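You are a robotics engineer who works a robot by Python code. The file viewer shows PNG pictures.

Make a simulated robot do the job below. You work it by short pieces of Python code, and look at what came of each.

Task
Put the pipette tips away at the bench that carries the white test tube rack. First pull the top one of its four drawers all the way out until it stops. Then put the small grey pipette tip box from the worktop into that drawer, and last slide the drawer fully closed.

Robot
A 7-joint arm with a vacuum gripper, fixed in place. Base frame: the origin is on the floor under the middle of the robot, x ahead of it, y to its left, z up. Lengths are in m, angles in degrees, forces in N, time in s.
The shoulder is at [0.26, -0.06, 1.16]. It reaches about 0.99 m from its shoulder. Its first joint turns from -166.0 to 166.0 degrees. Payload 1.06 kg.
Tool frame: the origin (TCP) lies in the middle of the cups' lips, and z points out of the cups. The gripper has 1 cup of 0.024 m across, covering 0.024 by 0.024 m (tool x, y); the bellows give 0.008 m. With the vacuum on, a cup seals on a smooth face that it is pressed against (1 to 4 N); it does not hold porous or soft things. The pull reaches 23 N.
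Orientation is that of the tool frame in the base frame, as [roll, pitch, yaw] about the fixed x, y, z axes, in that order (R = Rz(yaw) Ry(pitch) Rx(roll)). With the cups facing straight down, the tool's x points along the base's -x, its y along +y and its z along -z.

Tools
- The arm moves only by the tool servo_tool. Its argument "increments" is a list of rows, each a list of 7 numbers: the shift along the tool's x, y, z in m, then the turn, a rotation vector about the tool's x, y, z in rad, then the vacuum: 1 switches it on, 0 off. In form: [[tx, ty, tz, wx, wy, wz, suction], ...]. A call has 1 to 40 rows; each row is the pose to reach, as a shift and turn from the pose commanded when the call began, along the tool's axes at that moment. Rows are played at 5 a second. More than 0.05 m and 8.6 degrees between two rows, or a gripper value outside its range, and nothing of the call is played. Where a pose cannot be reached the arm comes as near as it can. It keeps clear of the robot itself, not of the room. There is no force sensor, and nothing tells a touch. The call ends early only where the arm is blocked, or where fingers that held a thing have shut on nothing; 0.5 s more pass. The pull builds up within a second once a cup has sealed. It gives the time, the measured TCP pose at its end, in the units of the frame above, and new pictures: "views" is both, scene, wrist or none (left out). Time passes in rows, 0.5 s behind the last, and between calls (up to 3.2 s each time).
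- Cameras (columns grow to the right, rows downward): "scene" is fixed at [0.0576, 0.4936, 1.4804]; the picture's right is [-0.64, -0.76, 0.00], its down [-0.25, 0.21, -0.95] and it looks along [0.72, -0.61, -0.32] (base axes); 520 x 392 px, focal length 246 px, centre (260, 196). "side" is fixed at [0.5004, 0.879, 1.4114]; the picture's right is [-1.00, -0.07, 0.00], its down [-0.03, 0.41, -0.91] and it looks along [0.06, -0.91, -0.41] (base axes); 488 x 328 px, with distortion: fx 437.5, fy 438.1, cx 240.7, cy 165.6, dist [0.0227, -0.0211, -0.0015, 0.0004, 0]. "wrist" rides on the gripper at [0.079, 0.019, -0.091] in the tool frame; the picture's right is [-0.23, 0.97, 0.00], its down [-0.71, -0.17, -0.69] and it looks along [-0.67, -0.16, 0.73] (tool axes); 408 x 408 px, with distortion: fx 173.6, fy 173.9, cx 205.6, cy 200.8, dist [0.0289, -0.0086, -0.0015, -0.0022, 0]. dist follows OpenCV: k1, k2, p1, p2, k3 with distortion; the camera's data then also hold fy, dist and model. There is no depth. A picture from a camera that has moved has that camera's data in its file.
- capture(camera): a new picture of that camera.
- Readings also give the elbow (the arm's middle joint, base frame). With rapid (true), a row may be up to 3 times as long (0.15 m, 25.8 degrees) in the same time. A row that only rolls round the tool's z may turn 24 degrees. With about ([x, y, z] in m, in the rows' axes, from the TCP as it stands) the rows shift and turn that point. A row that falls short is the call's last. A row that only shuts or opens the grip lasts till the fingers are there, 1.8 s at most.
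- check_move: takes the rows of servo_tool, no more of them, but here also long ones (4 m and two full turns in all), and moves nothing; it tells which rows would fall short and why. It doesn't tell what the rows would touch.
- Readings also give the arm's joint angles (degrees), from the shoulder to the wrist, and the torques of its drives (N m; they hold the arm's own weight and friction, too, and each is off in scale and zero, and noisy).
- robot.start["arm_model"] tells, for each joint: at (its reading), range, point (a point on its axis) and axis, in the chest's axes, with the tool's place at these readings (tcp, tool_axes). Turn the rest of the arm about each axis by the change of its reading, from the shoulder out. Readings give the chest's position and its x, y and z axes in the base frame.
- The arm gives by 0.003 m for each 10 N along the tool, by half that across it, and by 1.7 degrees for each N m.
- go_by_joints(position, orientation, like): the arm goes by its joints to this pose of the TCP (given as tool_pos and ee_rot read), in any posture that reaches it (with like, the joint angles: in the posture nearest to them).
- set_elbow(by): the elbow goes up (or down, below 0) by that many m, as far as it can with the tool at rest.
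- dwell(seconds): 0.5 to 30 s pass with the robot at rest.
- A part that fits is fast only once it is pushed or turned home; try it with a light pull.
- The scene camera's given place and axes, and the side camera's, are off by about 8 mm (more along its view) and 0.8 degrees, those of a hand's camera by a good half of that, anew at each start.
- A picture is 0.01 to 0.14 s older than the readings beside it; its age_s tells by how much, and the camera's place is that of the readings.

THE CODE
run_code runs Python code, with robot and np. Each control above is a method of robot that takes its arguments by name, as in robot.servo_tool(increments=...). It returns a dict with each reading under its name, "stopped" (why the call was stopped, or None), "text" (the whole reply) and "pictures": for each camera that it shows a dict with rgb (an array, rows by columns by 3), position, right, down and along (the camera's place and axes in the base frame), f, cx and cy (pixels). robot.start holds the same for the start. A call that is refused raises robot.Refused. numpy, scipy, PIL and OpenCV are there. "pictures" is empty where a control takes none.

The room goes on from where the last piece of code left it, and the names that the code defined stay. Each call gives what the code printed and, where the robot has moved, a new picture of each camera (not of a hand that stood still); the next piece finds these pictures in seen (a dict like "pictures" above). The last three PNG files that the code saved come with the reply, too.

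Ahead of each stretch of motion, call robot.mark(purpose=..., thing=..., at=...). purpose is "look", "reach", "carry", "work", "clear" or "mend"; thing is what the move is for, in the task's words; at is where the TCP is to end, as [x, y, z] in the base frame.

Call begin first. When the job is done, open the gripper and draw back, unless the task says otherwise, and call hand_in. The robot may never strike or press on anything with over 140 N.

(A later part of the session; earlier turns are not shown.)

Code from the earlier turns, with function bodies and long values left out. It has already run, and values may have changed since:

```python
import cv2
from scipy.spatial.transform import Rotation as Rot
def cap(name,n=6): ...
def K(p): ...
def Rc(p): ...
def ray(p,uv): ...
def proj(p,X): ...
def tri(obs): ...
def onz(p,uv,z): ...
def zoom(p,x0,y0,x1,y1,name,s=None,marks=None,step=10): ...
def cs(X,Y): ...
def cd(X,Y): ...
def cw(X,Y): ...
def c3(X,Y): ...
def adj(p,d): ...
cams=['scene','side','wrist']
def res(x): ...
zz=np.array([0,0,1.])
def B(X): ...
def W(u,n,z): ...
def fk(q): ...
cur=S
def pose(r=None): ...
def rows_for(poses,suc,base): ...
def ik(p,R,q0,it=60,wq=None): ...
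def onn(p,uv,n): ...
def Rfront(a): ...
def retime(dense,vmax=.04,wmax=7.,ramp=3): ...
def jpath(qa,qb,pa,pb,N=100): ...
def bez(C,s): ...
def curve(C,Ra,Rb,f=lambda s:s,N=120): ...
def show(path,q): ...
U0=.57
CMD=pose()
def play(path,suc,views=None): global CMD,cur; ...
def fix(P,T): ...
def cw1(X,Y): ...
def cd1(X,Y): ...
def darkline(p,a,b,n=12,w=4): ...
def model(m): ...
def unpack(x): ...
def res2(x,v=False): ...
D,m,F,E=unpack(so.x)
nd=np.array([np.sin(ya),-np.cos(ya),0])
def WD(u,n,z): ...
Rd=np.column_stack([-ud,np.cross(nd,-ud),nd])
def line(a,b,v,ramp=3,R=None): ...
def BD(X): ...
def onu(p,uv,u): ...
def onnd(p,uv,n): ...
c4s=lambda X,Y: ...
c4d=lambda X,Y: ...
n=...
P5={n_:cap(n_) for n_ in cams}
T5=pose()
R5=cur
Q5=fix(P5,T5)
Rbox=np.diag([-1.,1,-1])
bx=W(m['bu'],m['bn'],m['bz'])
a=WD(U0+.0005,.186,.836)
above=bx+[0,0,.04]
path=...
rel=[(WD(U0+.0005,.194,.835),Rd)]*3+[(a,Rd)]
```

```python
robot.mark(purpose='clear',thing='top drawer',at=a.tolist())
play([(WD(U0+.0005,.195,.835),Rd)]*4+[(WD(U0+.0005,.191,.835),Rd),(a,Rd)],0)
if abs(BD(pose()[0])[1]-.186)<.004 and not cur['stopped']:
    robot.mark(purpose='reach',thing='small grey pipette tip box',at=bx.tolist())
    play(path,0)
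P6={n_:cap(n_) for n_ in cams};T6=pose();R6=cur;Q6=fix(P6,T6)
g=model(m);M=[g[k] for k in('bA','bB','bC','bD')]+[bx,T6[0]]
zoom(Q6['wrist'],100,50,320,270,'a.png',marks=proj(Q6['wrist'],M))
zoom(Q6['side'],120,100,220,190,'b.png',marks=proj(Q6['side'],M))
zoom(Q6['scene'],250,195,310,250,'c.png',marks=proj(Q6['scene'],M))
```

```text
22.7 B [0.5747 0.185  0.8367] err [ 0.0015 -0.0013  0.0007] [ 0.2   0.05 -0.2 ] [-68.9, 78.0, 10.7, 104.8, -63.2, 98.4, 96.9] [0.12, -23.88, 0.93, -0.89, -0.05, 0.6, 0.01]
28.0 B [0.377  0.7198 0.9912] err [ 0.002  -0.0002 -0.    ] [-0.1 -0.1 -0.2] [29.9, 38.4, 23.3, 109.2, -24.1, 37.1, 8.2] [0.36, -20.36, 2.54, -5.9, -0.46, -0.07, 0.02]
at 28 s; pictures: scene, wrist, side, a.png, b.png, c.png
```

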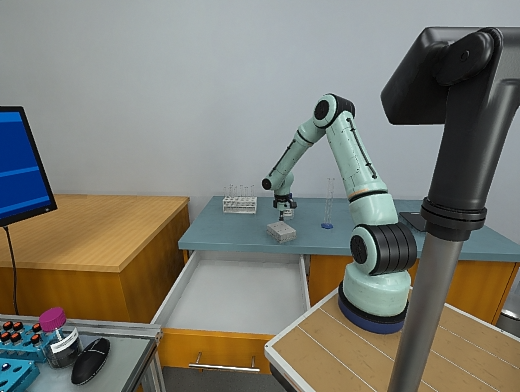

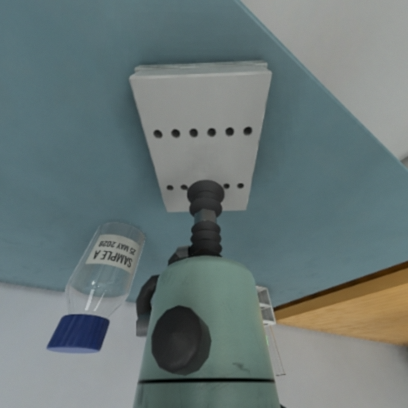

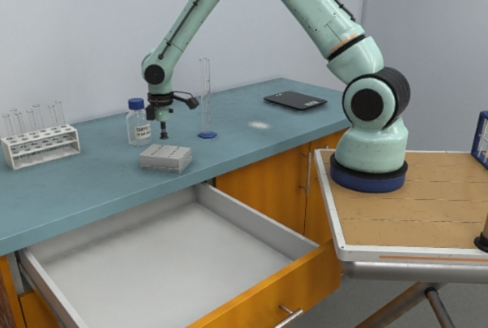

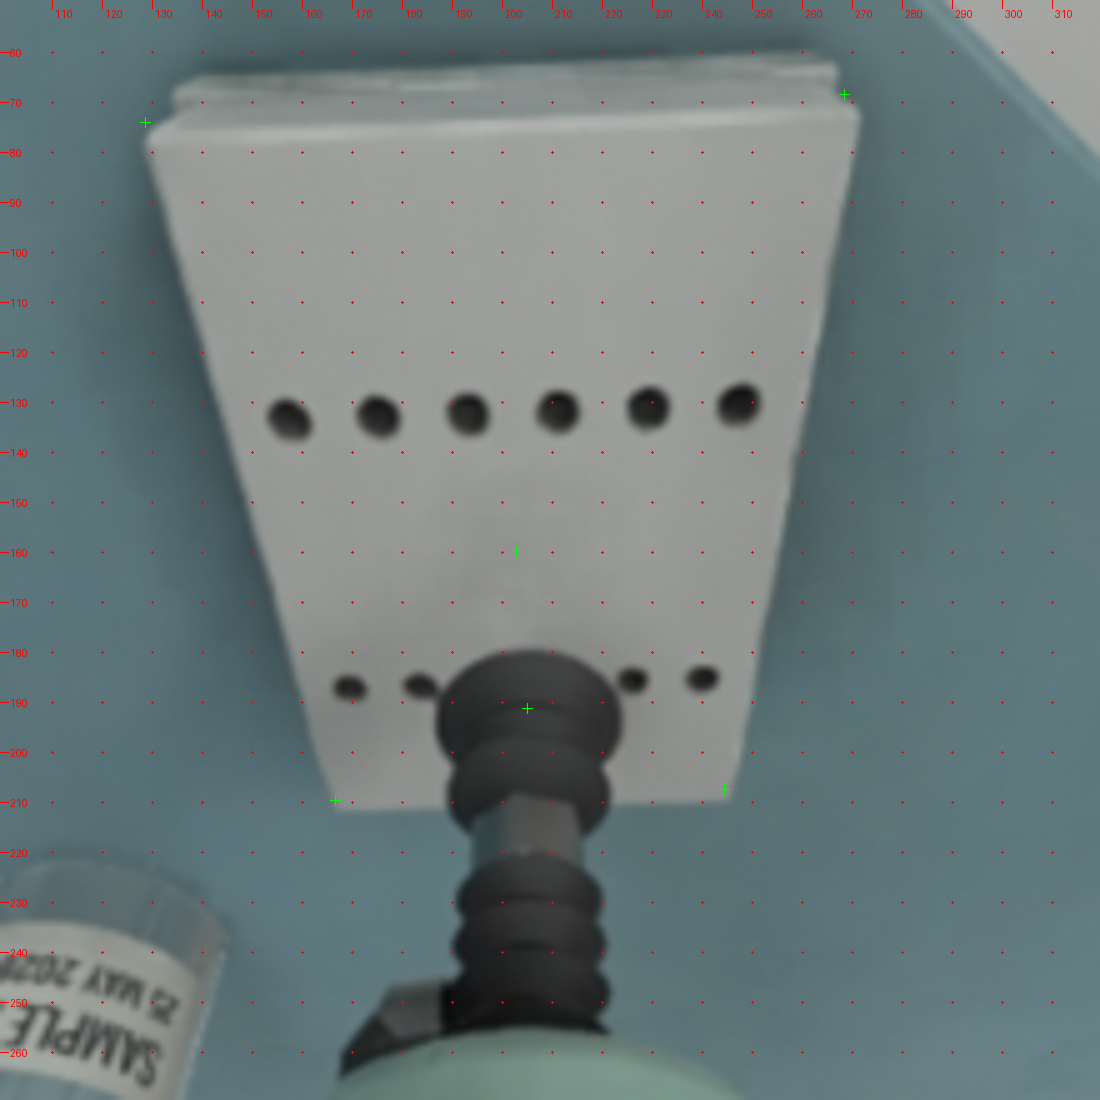

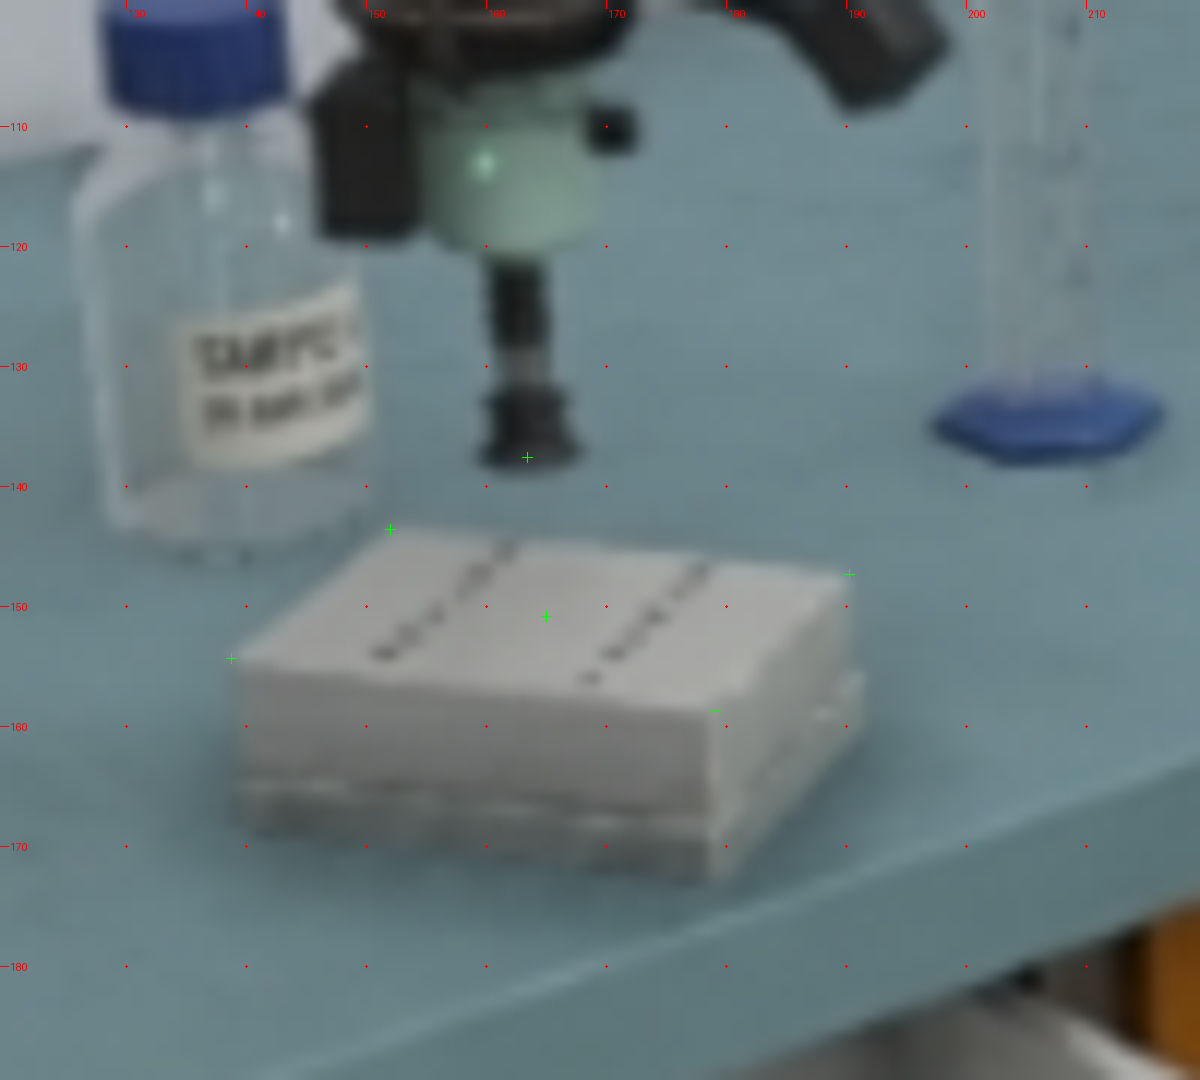

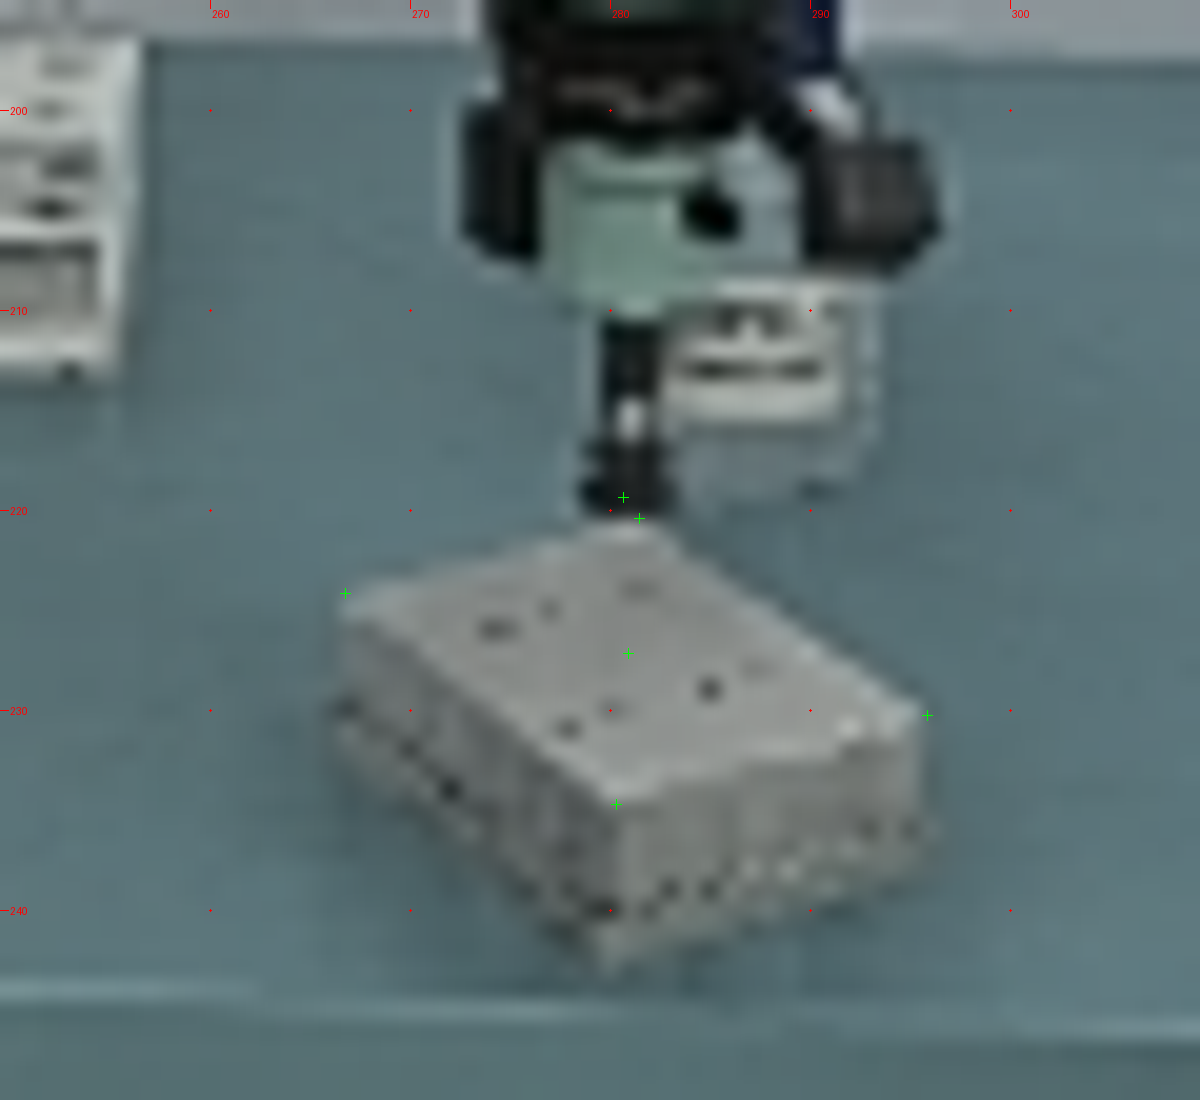

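```python
def shift(pa,pb,box):
    x0,y0,x1,y1=box
    A=cv2.cvtColor(pa['rgb'],cv2.COLOR_RGB2GRAY)[y0:y1,x0:x1].astype(np.float32);Bm=cv2.cvtColor(pb['rgb'],cv2.COLOR_RGB2GRAY)[y0:y1,x0:x1].astype(np.float32)
    c,w=cv2.findTransformECC(A,Bm,np.eye(2,3,dtype=np.float32),cv2.MOTION_TRANSLATION);return round(c,3),w[:,2]
print('drawer shift px',shift(P5['side'],P6['side'],(274,298,308,316)))
cw6=lambda X,Y:np.array([100+X/5-.5,50+Y/5-.5])
C=np.array([onz(Q6['wrist'],cw6(*p),.952) for p in[(290,419),(739,405),(349,688),(702,678)]]);print(C,C.mean(0),T6[0])
tg=bx+[.001,.0005,0]
path=[(np.array([tg[0],tg[1],z]),Rbox) for z in(.983,.972,.962,.956,.952,.949,.949,.949,.949)]
play(path,[0,1,1,1,1,1,1,1,1]);R7=cur
P7={n_:cap(n_) for n_ in cams};T7=pose()
```

```text
drawer shift px (0.845, array([-0.5311,  0.2084], dtype=float32))
[[ 0.7466 -0.2651  0.952 ]
 [ 0.7601 -0.1996  0.952 ]
 [ 0.7968 -0.2759  0.952 ]
 [ 0.8103 -0.21    0.952 ]] [ 0.7785 -0.2376  0.952 ] [ 0.7775 -0.2361  0.9912]
29.8 B [0.376  0.7194 0.9525] err [-0.0001 -0.0009  0.0035] [-0.1 -0.1 -0.2] [27.9, 42.4, 20.5, 109.5, -26.0, 32.6, 9.8] [-0.6, -8.62, 1.46, 0.11, 0.49, -0.18, 0.04]
at 30 s; pictures: scene, wrist, side
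```

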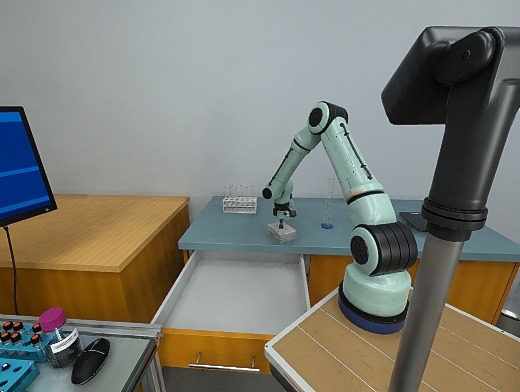

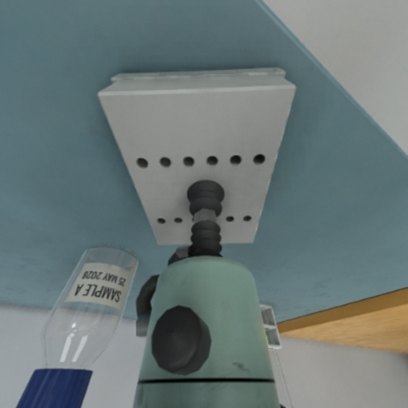

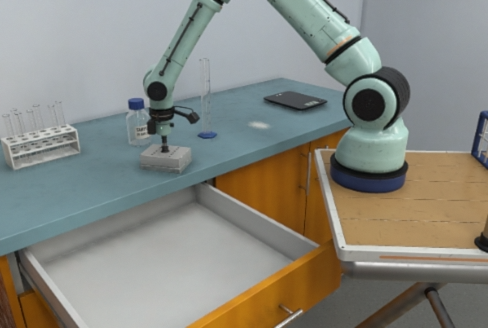

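```python
print('drawer shift px',shift(P5['side'],P6['side'],(286,303,308,313)),shift(P5['scene'],P6['scene'],(246,354,264,373)))
M=[WD(u,n_,z) for u in(.284,.779) for n_ in(.3,.4,.5,.6,.713) for z in(.755,.83)]
zoom(Q6['scene'],150,240,320,345,'a.png',marks=proj(Q6['scene'],M))
zoom(Q6['side'],150,170,330,290,'b.png',marks=proj(Q6['side'],M))
pl_=WD(.47,.49,0)
p7=CMD[0]
dense=curve([p7,p7+[0,0,.08],WD(.39,.68,1.03),WD(.47,.49,1.03),WD(.47,.49,.98),WD(.47,.49,.815)],Rbox,Rbox)
path=retime(dense,vmax=.026,ramp=4)
qq=show(path,np.array(cur['joint angles']))
print(robot.check_move(increments=rows_for(path+[(WD(.47,.49,.79),Rbox)],1,CMD))['text'])
```

```text
drawer shift px (0.897, array([-0.2622, -0.0462], dtype=float32)) (0.987, array([ 0.1228, -0.1413], dtype=float32))
[0.376 0.72  0.954] z [ 0.  0. -1.] cam [0.33 0.64 1.05] w5 [0.42 0.67 1.15] el [0.24 0.52 1.44] [ 28.  42.  21. 109. -26.  33.  10.] 0.0
[0.376 0.72  0.964] z [ 0.  0. -1.] cam [0.33 0.64 1.06] w5 [0.42 0.66 1.16] el [0.24 0.51 1.45] [ 28.  41.  21. 109. -25.  34.   9.] 0.0
[0.378 0.716 0.979] z [ 0.  0. -1.] cam [0.33 0.64 1.08] w5 [0.42 0.66 1.18] el [0.23 0.5  1.45] [ 29.  40.  22. 109. -24.  36.   9.] 0.0
[0.381 0.706 0.996] z [ 0.  0. -1.] cam [0.33 0.63 1.1 ] w5 [0.42 0.65 1.19] el [0.23 0.49 1.47] [ 29.  37.  23. 110. -23.  37.   9.] 0.0
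[0.389 0.686 1.009] z [ 0.  0. -1.] cam [0.34 0.61 1.11] w5 [0.43 0.63 1.21] el [0.23 0.48 1.48] [ 28.  35.  24. 113. -22.  37.  11.] 0.0
[0.399 0.663 1.015] z [ 0.  0. -1.] cam [0.35 0.58 1.12] w5 [0.44 0.61 1.21] el [0.24 0.46 1.49] [ 26.  33.  24. 116. -22.  36.  13.] 0.0
[0.408 0.64  1.017] z [ 0.  0. -1.] cam [0.36 0.56 1.12] w5 [0.44 0.58 1.22] el [0.24 0.45 1.5 ] [ 23.  31.  24. 118. -21.  35.  15.] 0.0
[0.418 0.616 1.016] z [ 0.  0. -1.] cam [0.37 0.54 1.12] w5 [0.45 0.56 1.21] el [0.25 0.44 1.5 ] [ 21.  30.  24. 121. -21.  33.  18.] 0.0
[0.428 0.593 1.013] z [ 0.  0. -1.] cam [0.38 0.51 1.11] w5 [0.46 0.53 1.21] el [0.26 0.43 1.5 ] [ 18.  29.  24. 123. -22.  32.  22.] 0.0
[0.437 0.57  1.006] z [ 0.  0. -1.] cam [0.39 0.49 1.11] w5 [0.46 0.51 1.2 ] el [0.27 0.42 1.51] [ 15.  28.  23. 126. -22.  30.  25.] 0.0
[0.446 0.548 0.997] z [ 0.  0. -1.] cam [0.4  0.47 1.1 ] w5 [0.47 0.48 1.19] el [0.28 0.41 1.5 ] [ 11.  29.  22. 128. -23.  27.  29.] 0.0
[0.455 0.529 0.982] z [ 0.  0. -1.] cam [0.41 0.45 1.08] w5 [0.47 0.46 1.18] el [0.29 0.41 1.5 ] [  7.  30.  20. 130. -24.  24.  33.] 0.0
[0.461 0.513 0.964] z [ 0.  0. -1.] cam [0.41 0.43 1.06] w5 [0.47 0.45 1.16] el [0.31 0.4  1.49] [  3.  31.  17. 131. -26.  21.  37.] 0.0
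[0.466 0.502 0.941] z [ 0.  0. -1.] cam [0.42 0.42 1.04] w5 [0.47 0.43 1.14] el [0.34 0.4  1.48] [ -1.  34.  14. 132. -28.  17.  40.] 0.0
[0.469 0.495 0.917] z [ 0.  0. -1.] cam [0.42 0.42 1.02] w5 [0.47 0.43 1.11] el [0.36 0.4  1.46] [ -5.  37.  10. 132. -30.  13.  43.] 0.0
[0.47  0.492 0.892] z [ 0.  0. -1.] cam [0.42 0.41 0.99] w5 [0.47 0.42 1.09] el [0.38 0.4  1.45] [ -9.  41.   7. 132. -31.   9.  44.] 0.0
[0.471 0.49  0.866] z [ 0.  0. -1.] cam [0.42 0.41 0.97] w5 [0.47 0.42 1.06] el [0.4  0.4  1.43] [-12.  45.   4. 131. -31.   5.  45.] 0.0
[0.471 0.49  0.846] z [ 0.  0. -1.] cam [0.42 0.41 0.95] w5 [0.47 0.42 1.04] el [0.42 0.4  1.41] [-13.  48.   2. 130. -31.   2.  46.] 0.0
[0.471 0.49  0.83 ] z [ 0.  0. -1.] cam [0.42 0.41 0.93] w5 [0.47 0.42 1.03] el [0.43 0.4  1.39] [-15.  50.   0. 130. -31.   1.  46.] 0.0
[0.471 0.49  0.82 ] z [ 0.  0. -1.] cam [0.42 0.41 0.92] w5 [0.47 0.42 1.02] el [0.44 0.4  1.39] [-15.  52.  -0. 129. -31.  -1.  46.] 0.0
[0.471 0.49  0.815] z [ 0.  0. -1.] cam [0.42 0.41 0.91] w5 [0.47 0.42 1.01] el [0.44 0.4  1.38] [-16.  52.  -1. 129. -31.  -1.  46.] 0.0
every row is in reach
at 30 s; pictures: scene, wrist, side, a.png, b.png
```

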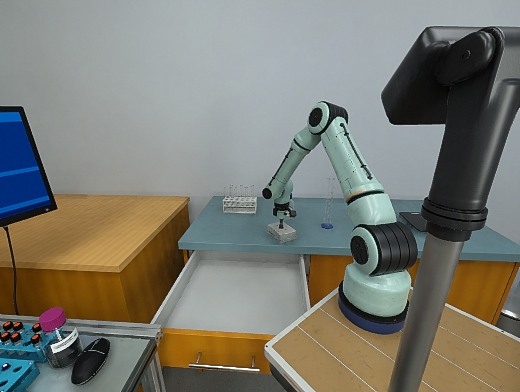

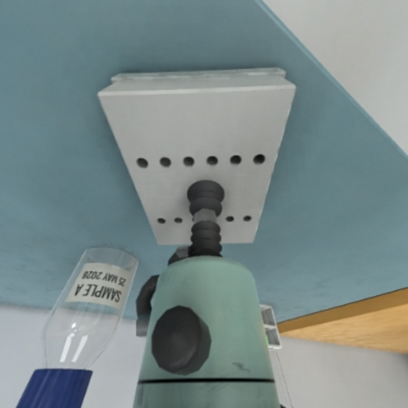

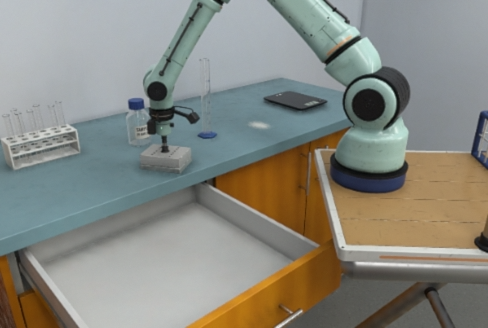

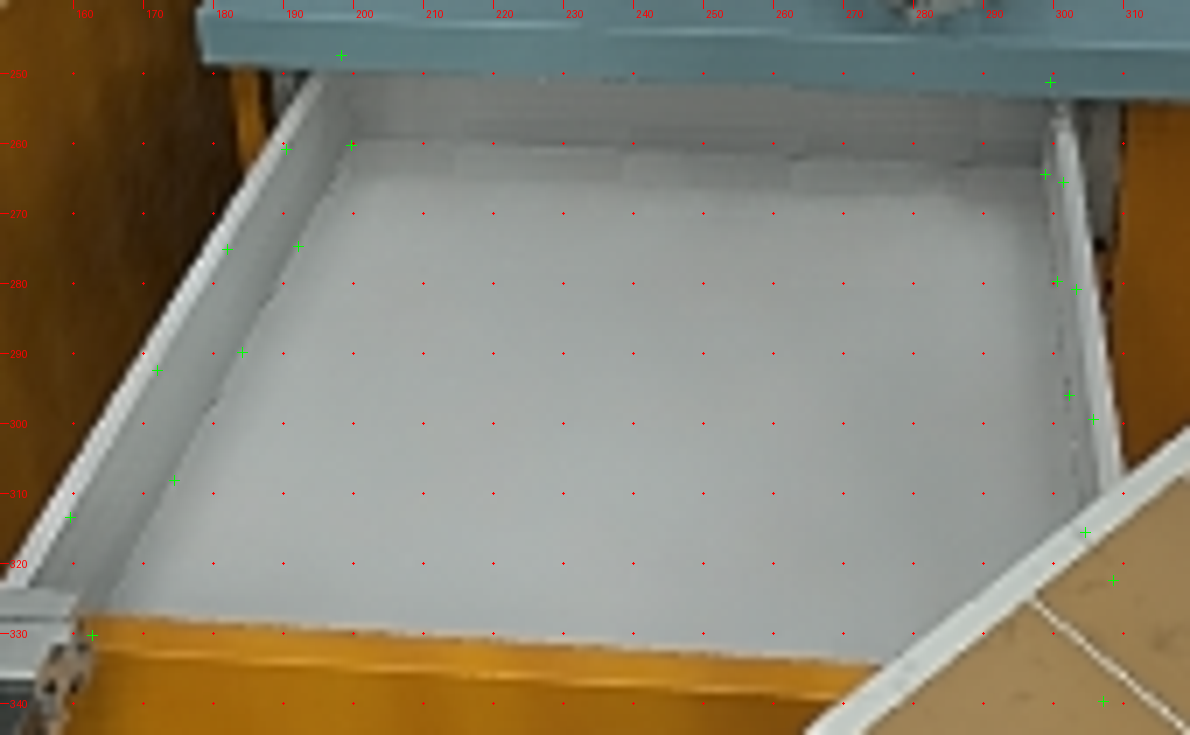

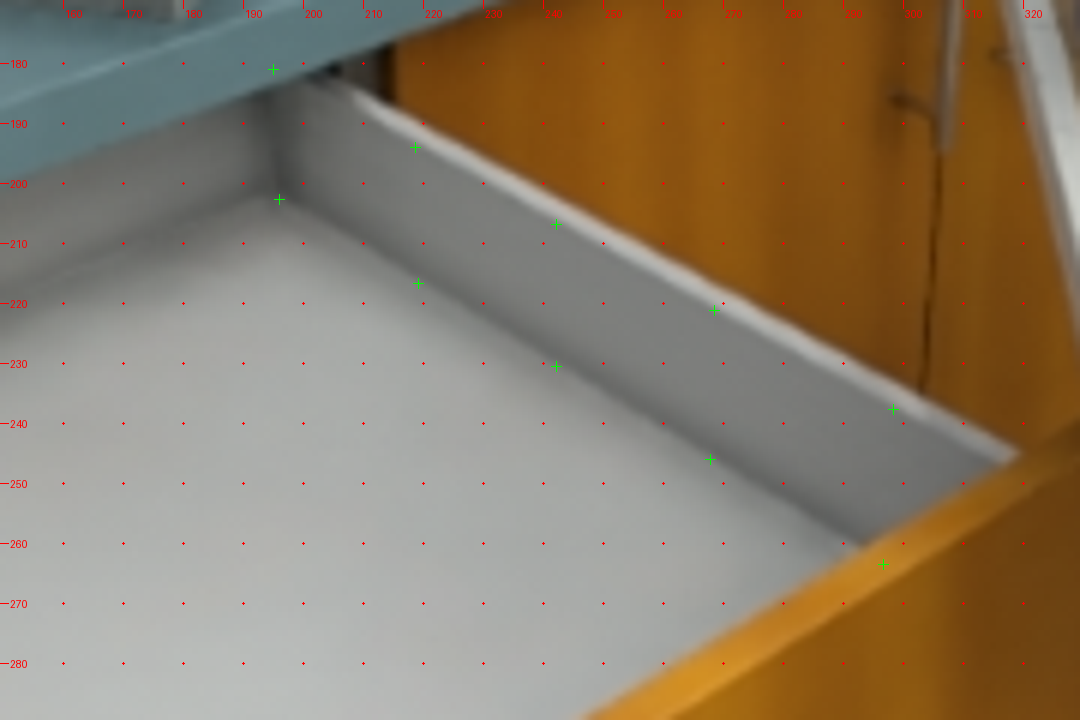

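```python
dense=curve([p7,p7+[0,0,.08],WD(.39,.68,1.03),WD(.47,.49,1.03),WD(.47,.49,.98),WD(.47,.49,.808)],Rbox,Rbox)
path=retime(dense,vmax=.026,ramp=4)+[(WD(.47,.49,z),Rbox) for z in(.8045,.802,.7995)]
robot.mark(purpose='carry',thing='small grey pipette tip box',at=WD(.47,.49,.799).tolist())
play(path,1);R8=cur
P8={n_:cap(n_) for n_ in cams};T8=pose();Q8=fix(P8,T8)
zoom(P8['side'],140,190,260,290,'a.png')
zoom(P8['scene'],220,255,300,320,'b.png')
print(shift(P7['wrist'],P8['wrist'],(130,148,270,175)))
```

```text
35.0 B [0.4722 0.4885 0.8011] err [ 0.0012 -0.0012  0.0016] [-0.1  0.  -0.3] [-16.8, 54.4, -1.4, 127.7, -27.1, -2.4, 42.9] [-0.06, -12.56, 0.75, 0.0, -0.03, 0.05, 0.05]
(0.915, array([-0.0594, -0.3247], dtype=float32))
at 35 s; pictures: scene, wrist, side, a.png, b.png
```

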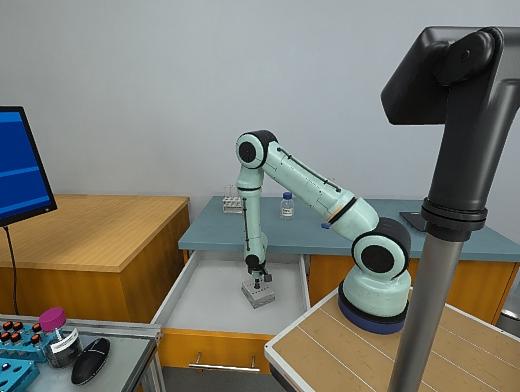

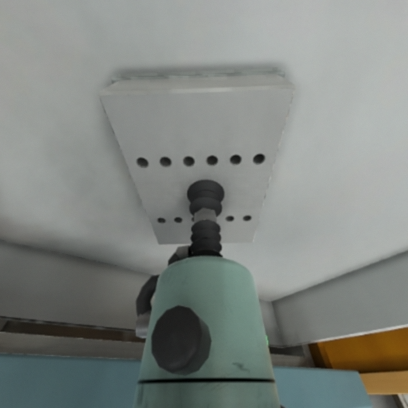

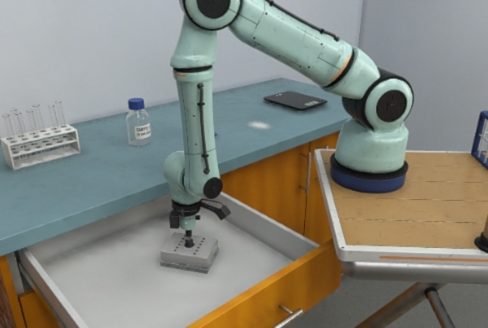

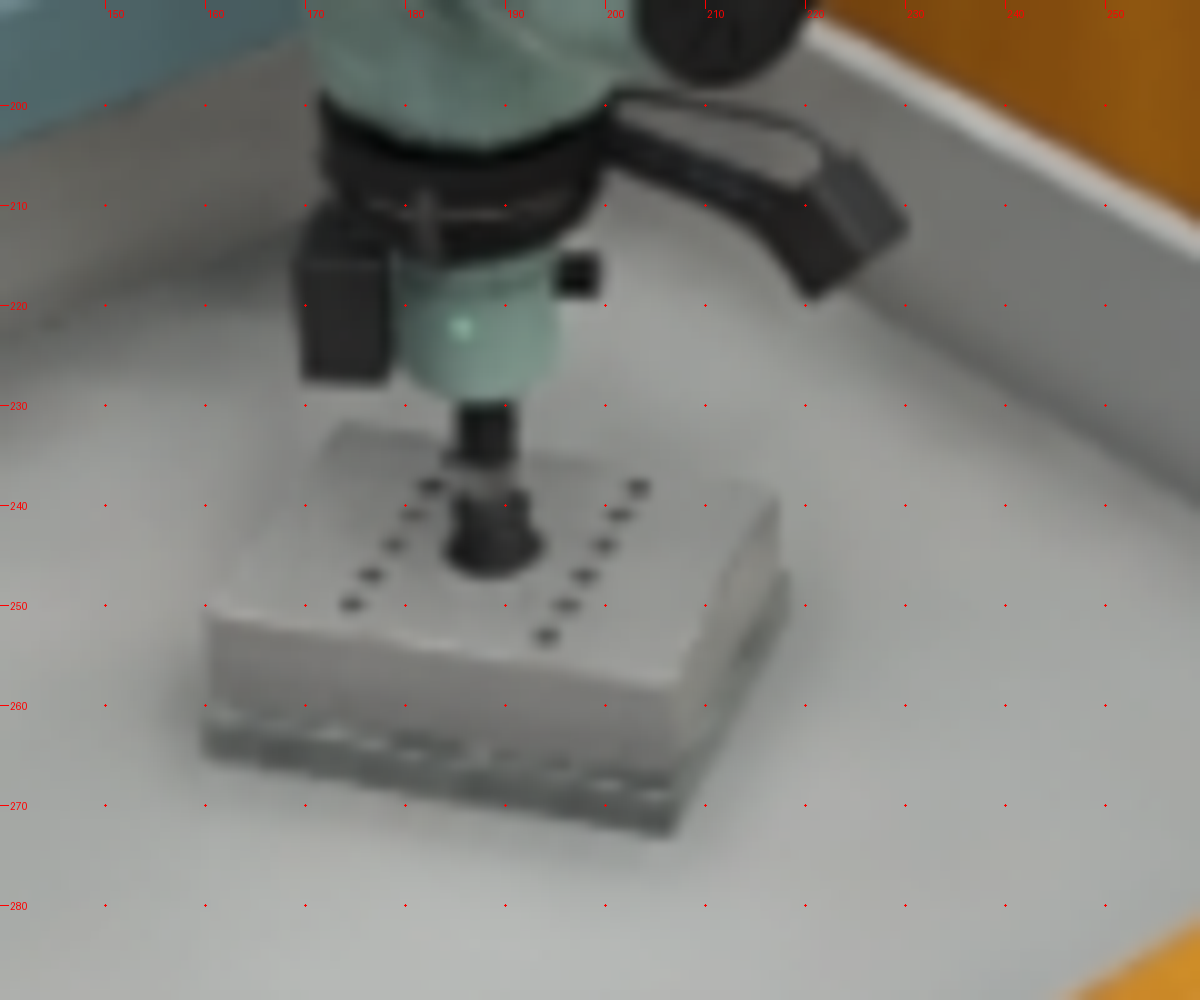

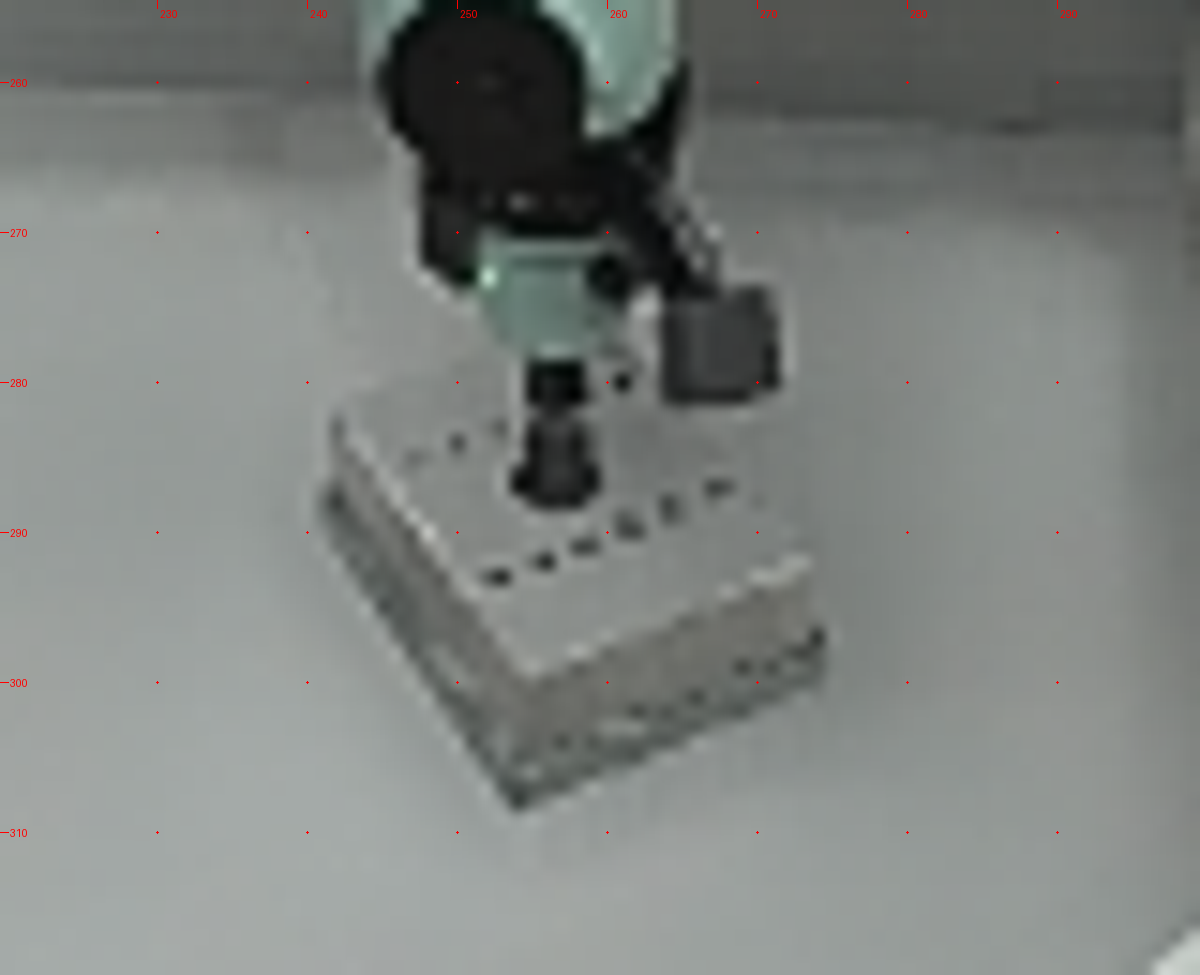

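```python
def lev(q,j):
    t,R,pts,axs=fk(q);f=lambda X:np.cross(X-pts[j],zz)@axs[j]
    return f(pts[3]),f(pts[5]),f(t)
FR=[([24.8,-4.5,-1.2,129.5,-0.1,55,-26],-7.31),([-34.1,77.8,-15,111.1,-106.9,78.3,102.2],-22.95),([-68.9,78,10.7,104.8,-63.2,98.4,96.9],-23.88),(R6['joint angles'],-20.36)]
A=np.array([list(lev(q,1)[:2])+[1] for q,t in FR]);y=np.array([t for q,t in FR]);c=np.linalg.lstsq(A,y,rcond=None)[0];print(c,A@c-y)
def Fdown(r):
    l=lev(r['joint angles'],1);return -(r['joint torques'][1]-c@[l[0],l[1],1])/l[2]
print(Fdown(R7),Fdown(R8))
M=[WD(.283,n_,z) for n_ in(.45,.5,.55,.6,.715) for z in(.757,.832)]+[WD(u,.715,z) for u in(.35,.4,.5,.6,.7,.78) for z in(.757,.832)]+[WD(.78,n_,z) for n_ in(.4,.45,.5,.55,.6) for z in(.757,.832)]
zoom(Q8['wrist'],0,200,408,408,'a.png',s=3,marks=proj(Q8['wrist'],M),step=20)
```

```text
[32.6444 19.4937 -0.6689] [ 0.0108 -0.0841  0.1075 -0.0341]
23.272389145300846 19.081897226997405
at 35 s; pictures: a.png
```

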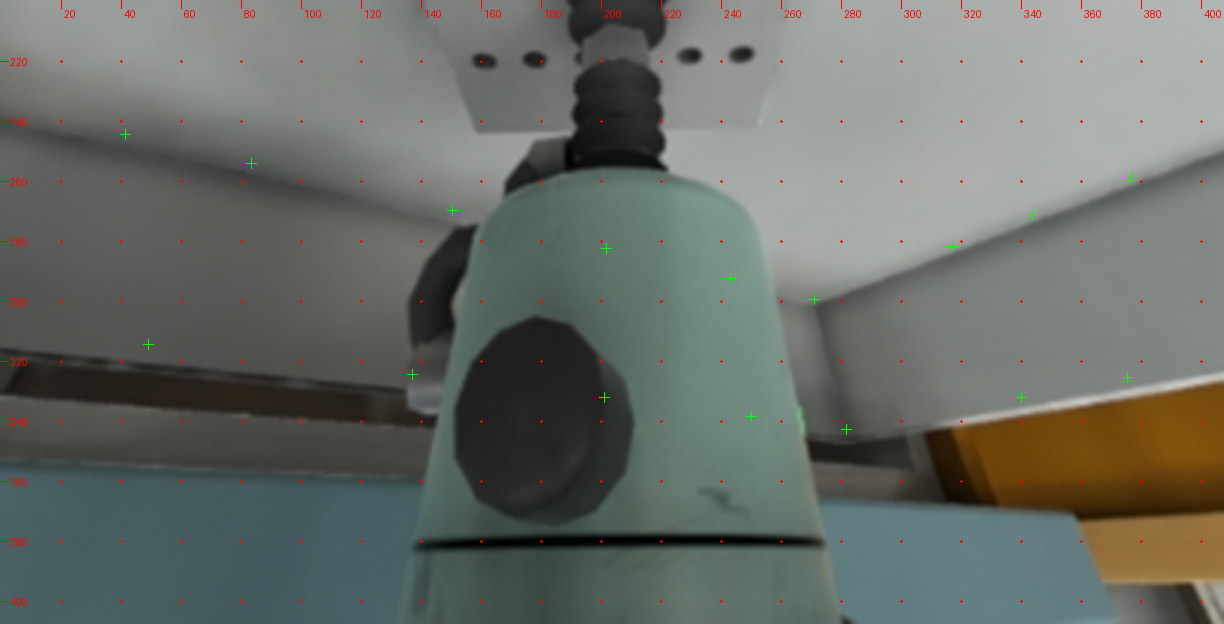

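```python
z=.7995
for i in range(3):
    z-=.003
    play([(WD(.47,.49,z+.0015),Rbox),(WD(.47,.49,z),Rbox)],1);print(Fdown(cur))
    if Fdown(cur)>22.5: break
R9=cur
```

```text
35.5 B [0.4726 0.4888 0.8007] err [ 0.0016 -0.0009  0.0042] [-0.1 -0.1 -0.2] [-16.8, 54.5, -1.4, 127.6, -27.1, -2.5, 42.9] [-0.71, -8.03, 1.62, 1.25, 0.09, 0.08, 0.01]
29.98369357429341
at 36 s; pictures: scene, wrist, side
```

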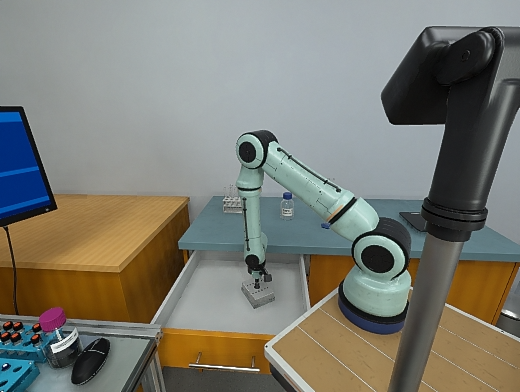

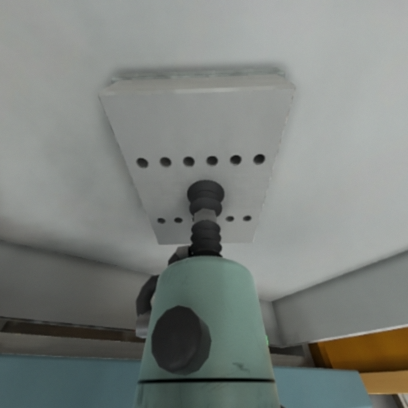

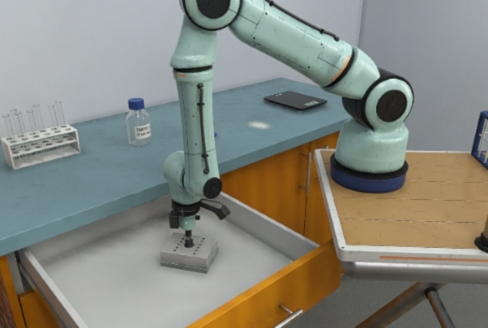

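```python
a=WD(.47,.49,.815);e_=WD(U0,.182,.835)
dense=curve([a,WD(.47,.49,.96),WD(.55,.42,.98),WD(U0,.22,.99),WD(U0,.16,.94),e_],Rbox,Rd,f=lambda s:(s-.06)/.84)
path=retime(dense,vmax=.034,wmax=6,ramp=2)
qq=show(path,np.array(cur['joint angles']))
pl=[(WD(U0,n_,.835),Rd) for n_ in(.3,.4,.5,.6,.675)]
show(pl,qq)
print(len(path),robot.check_move(increments=rows_for([(a,Rbox)]+path+pl,0,CMD))['text'])
```

```text
[0.471 0.49  0.826] z [ 0.  0. -1.] cam [0.42 0.41 0.93] w5 [0.47 0.42 1.02] el [0.44 0.4  1.39] [-15.  51.   0. 129. -28.   1.  43.] 0.0
[0.473 0.488 0.849] z [ 0.  0. -1.] cam [0.42 0.41 0.95] w5 [0.48 0.42 1.05] el [0.42 0.4  1.41] [-14.  47.   2. 130. -28.   3.  43.] 0.0
[0.478 0.482 0.878] z [-0.03  0.08 -1.  ] cam [0.43 0.4  0.97] w5 [0.48 0.4  1.07] el [0.43 0.35 1.43] [-22.  44.  -3. 131. -27.   5.  45.] 0.0
[0.486 0.472 0.901] z [-0.06  0.17 -0.98] cam [0.44 0.38 0.99] w5 [0.49 0.37 1.08] el [0.43 0.3  1.44] [-33.  42. -11. 133. -26.   7.  47.] 0.0
[0.494 0.458 0.92 ] z [-0.09  0.26 -0.96] cam [0.45 0.36 1.  ] w5 [0.5  0.34 1.09] el [0.44 0.25 1.45] [-44.  41. -18. 133. -26.   9.  50.] 0.0
[0.504 0.44  0.935] z [-0.12  0.35 -0.93] cam [0.45 0.34 1.01] w5 [0.51 0.31 1.1 ] el [0.44 0.2  1.44] [-54.  42. -25. 134. -26.  12.  53.] 0.0
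[0.514 0.419 0.946] z [-0.14  0.43 -0.89] cam [0.46 0.31 1.01] w5 [0.51 0.28 1.1 ] el [0.44 0.15 1.44] [-64.  43. -29. 133. -27.  15.  56.] 0.0
[0.524 0.396 0.955] z [-0.15  0.52 -0.84] cam [0.47 0.29 1.02] w5 [0.52 0.24 1.09] el [0.43 0.1  1.43] [-72.  45. -33. 133. -27.  19.  59.] 0.0
[0.533 0.37  0.961] z [-0.16  0.6  -0.79] cam [0.48 0.26 1.01] w5 [0.53 0.2  1.09] el [0.42 0.07 1.41] [-79.  48. -35. 132. -28.  23.  62.] 0.0
[0.541 0.344 0.964] z [-0.17  0.67 -0.72] cam [0.48 0.23 1.01] w5 [0.53 0.17 1.08] el [0.42 0.03 1.4 ] [-84.  50. -35. 130. -28.  29.  65.] 0.0
[0.549 0.317 0.964] z [-0.17  0.74 -0.65] cam [0.49 0.2  1.  ] w5 [0.53 0.13 1.06] el [0.41 0.   1.38] [-89.  53. -35. 128. -28.  34.  67.] 0.0
[0.555 0.29  0.962] z [-0.16  0.8  -0.58] cam [0.49 0.17 0.99] w5 [0.54 0.1  1.05] el [ 0.4  -0.02  1.37] [-93.  55. -34. 125. -29.  40.  68.] 0.0
[0.56  0.265 0.957] z [-0.15  0.85 -0.5 ] cam [0.49 0.15 0.98] w5 [0.54 0.07 1.03] el [ 0.39 -0.04  1.35] [-96.  58. -33. 122. -29.  45.  69.] 0.0
[0.564 0.241 0.95 ] z [-0.14  0.9  -0.41] cam [0.49 0.13 0.96] w5 [0.53 0.04 1.  ] el [ 0.39 -0.06  1.32] [-98.  62. -32. 119. -29.  50.  70.] 0.0
[0.568 0.221 0.94 ] z [-0.12  0.94 -0.33] cam [0.49 0.11 0.94] w5 [0.53 0.02 0.98] el [ 0.38 -0.08  1.3 ] [-100.   66.  -31.  116.  -30.   55.   71.] 0.0
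[0.57  0.204 0.928] z [-0.09  0.97 -0.24] cam [0.49 0.09 0.92] w5 [0.53 0.   0.95] el [ 0.38 -0.09  1.27] [-101.   70.  -30.  113.  -31.   60.   71.] 0.0
[0.571 0.191 0.912] z [-0.06  0.99 -0.15] cam [0.49 0.08 0.9 ] w5 [ 0.52 -0.01  0.92] el [ 0.38 -0.1   1.24] [-103.   74.  -29.  110.  -32.   64.   71.] 0.0
[0.572 0.183 0.894] z [-0.03  1.   -0.06] cam [0.49 0.08 0.88] w5 [ 0.51 -0.02  0.88] el [ 0.37 -0.11  1.21] [-103.   78.  -28.  107.  -33.   68.   71.] 0.0
[0.573 0.179 0.869] z [-0.01  1.    0.  ] cam [0.48 0.08 0.85] w5 [ 0.51 -0.02  0.85] el [ 0.37 -0.12  1.18] [-103.   83.  -27.  104.  -33.   70.   71.] 0.0
[0.573 0.18  0.846] z [-0.01  1.    0.  ] cam [0.48 0.08 0.83] w5 [ 0.51 -0.02  0.82] el [ 0.38 -0.11  1.16] [-103.   85.  -26.  102.  -33.   70.   72.] 0.0
[0.573 0.182 0.835] z [-0.01  1.    0.  ] cam [0.48 0.08 0.82] w5 [ 0.51 -0.02  0.81] el [ 0.38 -0.11  1.15] [-102.   87.  -26.  100.  -33.   70.   72.] 0.0
[0.572 0.3   0.835] z [-0.01  1.    0.  ] cam [0.48 0.2  0.82] w5 [0.51 0.1  0.82] el [ 0.41 -0.09  1.12] [-97.  91. -32. 109. -39.  55.  77.] 0.0
[0.571 0.4   0.835] z [-0.01  1.    0.  ] cam [0.48 0.3  0.82] w5 [0.51 0.2  0.82] el [ 0.44 -0.05  1.08] [-92.  97. -40. 113. -45.  42.  81.] 0.0
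[0.571 0.5   0.835] z [-0.01  1.    0.  ] cam [0.48 0.4  0.82] w5 [0.5  0.3  0.83] el [ 0.46 -0.    1.03] [-86. 104. -48. 113. -51.  30.  86.] 0.0
[0.57  0.6   0.835] z [-0.01  1.    0.  ] cam [0.48 0.5  0.82] w5 [0.5  0.4  0.84] el [0.47 0.06 0.98] [-77. 113. -58. 109. -56.  19.  90.] 0.0
[0.57  0.675 0.835] z [-0.01  1.    0.  ] cam [0.48 0.57 0.82] w5 [0.5  0.48 0.84] el [0.48 0.12 0.95] [-68. 118. -66. 104. -63.  14.  97.] 0.0
21 every row is in reach
at 36 s; pictures: scene, wrist, side
```

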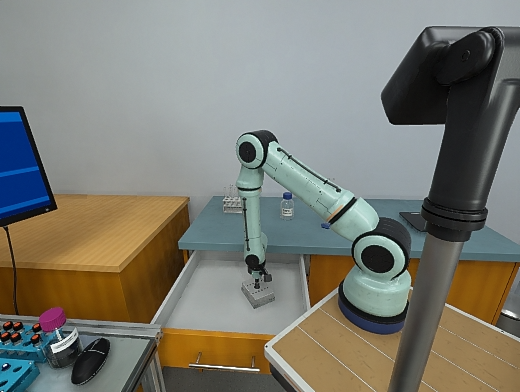

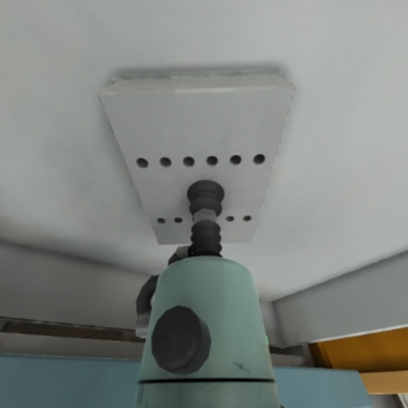

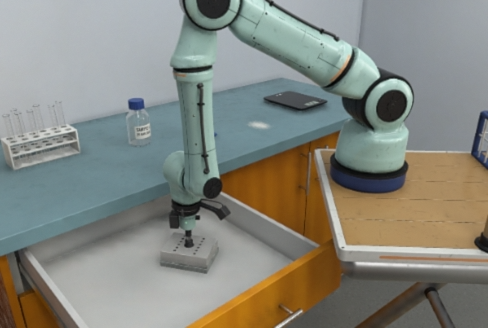

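```python
qn=np.array(cur['joint angles'])
def sim(path,q):
    out=[]
    for p,R in path:
        q,e=ik(p,R,q);out.append(q)
    return np.array(out)
qa=ik(a,Rbox,qn)[0]
qb=ik(WD(U0,.18,.90),Rd,[-66,70,12,111,-64,100,97])[0]
q86=ik(WD(.47,.49,.88),Rbox,qa)[0]
for s in np.linspace(0,1,11):
    t,R,_,_=fk(q86+(qb-q86)*s);print(BD(t).round(3),B(R[:,2]).round(2))
for h in (1.0,1.06,1.12):
  for s0 in (.06,.2,.3):
    for tilt in (0,15,30):
        dense=curve([a,WD(.47,.49,h),WD(.54,.45,h),WD(U0,.22,h-.03),WD(U0,.16,.95),e_],Rbox,Rd,f=lambda s:(s-s0)/(.9-s0))
        ss=np.linspace(0,1,len(dense))
        dense=[(p,Rot.from_rotvec(-nd*np.radians(tilt)*np.sin(np.pi*np.clip((s-.04)/.8,0,1)**.7)).as_matrix()@R) for (p,R),s in zip(dense,ss)]
        path=retime(dense,vmax=.034,wmax=6,ramp=2);Qs=sim(path,qa)
        print(h,s0,tilt,len(path),Qs[-1].round(0),np.abs(np.diff(Qs,axis=0)).sum().round(0),Qs[:,3].max().round(0),B(path[len(path)//3][1][:,2]).round(2))
```

```text
[0.47 0.49 0.88] [ 0.  0. -1.]
[0.476 0.457 0.866] [-0.17  0.01 -0.99]
[0.479 0.428 0.858] [-0.32  0.07 -0.95]
[0.484 0.403 0.854] [-0.44  0.18 -0.88]
[0.49  0.38  0.853] [-0.52  0.32 -0.79]
[0.5   0.358 0.856] [-0.55  0.48 -0.69]
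[0.513 0.334 0.862] [-0.52  0.64 -0.57]
[0.528 0.305 0.87 ] [-0.44  0.78 -0.43]
[0.545 0.271 0.879] [-0.32  0.9  -0.29]
[0.559 0.229 0.89 ] [-0.17  0.97 -0.15]
[0.57 0.18 0.9 ] [-0.01  1.   -0.  ]
1.0 0.06 0 22 [-100.   86.  -24.  101.  -35.   71.   74.] 352.0 134.0 [-0.14  0.47 -0.87]
1.0 0.06 15 22 [-87.  80.  -9. 103. -50.  82.  86.] 323.0 130.0 [-0.36  0.4  -0.85]
1.0 0.06 30 25 [-81.  78.  -2. 104. -55.  87.  90.] 318.0 130.0 [-0.53  0.3  -0.79]
1.0 0.2 0 24 [-91.  81. -13. 102. -46.  78.  83.] 389.0 135.0 [-0.12  0.37 -0.92]
1.0 0.2 15 24 [-80.  78.  -1. 104. -56.  88.  91.] 363.0 130.0 [-0.35  0.34 -0.87]
1.0 0.2 30 25 [-77.  78.   2. 104. -58.  91.  93.] 351.0 130.0 [-0.55  0.22 -0.8 ]
1.0 0.3 0 25 [-87.  80.  -9. 103. -49.  82.  86.] 397.0 134.0 [-0.09  0.26 -0.96]
1.0 0.3 15 25 [-79.  78.   0. 104. -56.  89.  92.] 376.0 130.0 [-0.33  0.23 -0.91]
1.0 0.3 30 26 [-77.  78.   3. 104. -58.  91.  93.] 365.0 130.0 [-0.54  0.12 -0.83]
1.06 0.06 0 23 [-92.  81. -14. 102. -45.  78.  82.] 383.0 135.0 [-0.13  0.4  -0.91]
1.06 0.06 15 23 [-81.  78.  -2. 104. -55.  87.  90.] 347.0 130.0 [-0.35  0.35 -0.87]
1.06 0.06 30 25 [-77.  78.   2. 104. -57.  90.  93.] 339.0 130.0 [-0.53  0.29 -0.8 ]
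1.06 0.2 0 25 [-79.  78.  -0. 104. -56.  89.  92.] 422.0 135.0 [-0.1   0.28 -0.96]
1.06 0.2 15 25 [-74.  78.   5. 104. -59.  93.  94.] 392.0 130.0 [-0.34  0.25 -0.91]
1.06 0.2 30 26 [-73.  78.   6. 104. -60.  94.  95.] 377.0 130.0 [-0.54  0.17 -0.83]
1.06 0.3 0 27 [-76.  78.   3. 104. -58.  91.  93.] 433.0 134.0 [-0.08  0.22 -0.97]
1.06 0.3 15 26 [-74.  78.   6. 104. -60.  94.  95.] 405.0 130.0 [-0.31  0.13 -0.94]
1.06 0.3 30 27 [-73.  78.   6. 104. -60.  94.  95.] 392.0 130.0 [-0.54  0.15 -0.83]
1.12 0.06 0 24 [-81.  79.  -3. 104. -54.  87.  90.] 390.0 135.0 [-0.13  0.4  -0.91]
1.12 0.06 15 24 [-76.  78.   4. 104. -59.  92.  94.] 367.0 130.0 [-0.35  0.37 -0.86]
1.12 0.06 30 25 [-74.  78.   6. 104. -60.  94.  95.] 362.0 130.0 [-0.52  0.28 -0.81]
1.12 0.2 0 27 [-70.  78.   9. 104. -62.  97.  96.] 460.0 133.0 [-0.09  0.24 -0.97]
1.12 0.2 15 26 [-70.  78.  10. 104. -63.  97.  96.] 424.0 130.0 [-0.31  0.16 -0.94]
1.12 0.2 30 27 [-70.  78.   9. 104. -62.  97.  96.] 405.0 130.0 [-0.54  0.18 -0.82]
1.12 0.3 0 28 [-69.  78.  11. 104. -63.  98.  97.] 476.0 132.0 [-0.04  0.11 -0.99]
1.12 0.3 15 28 [-70.  78.  10. 104. -63.  98.  97.] 441.0 130.0 [-0.29  0.09 -0.95]
1.12 0.3 30 28 [-70.  78.   9. 104. -62.  97.  96.] 421.0 130.0 [-0.52  0.06 -0.85]
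at 36 s; pictures: none, as the robot has not moved
```

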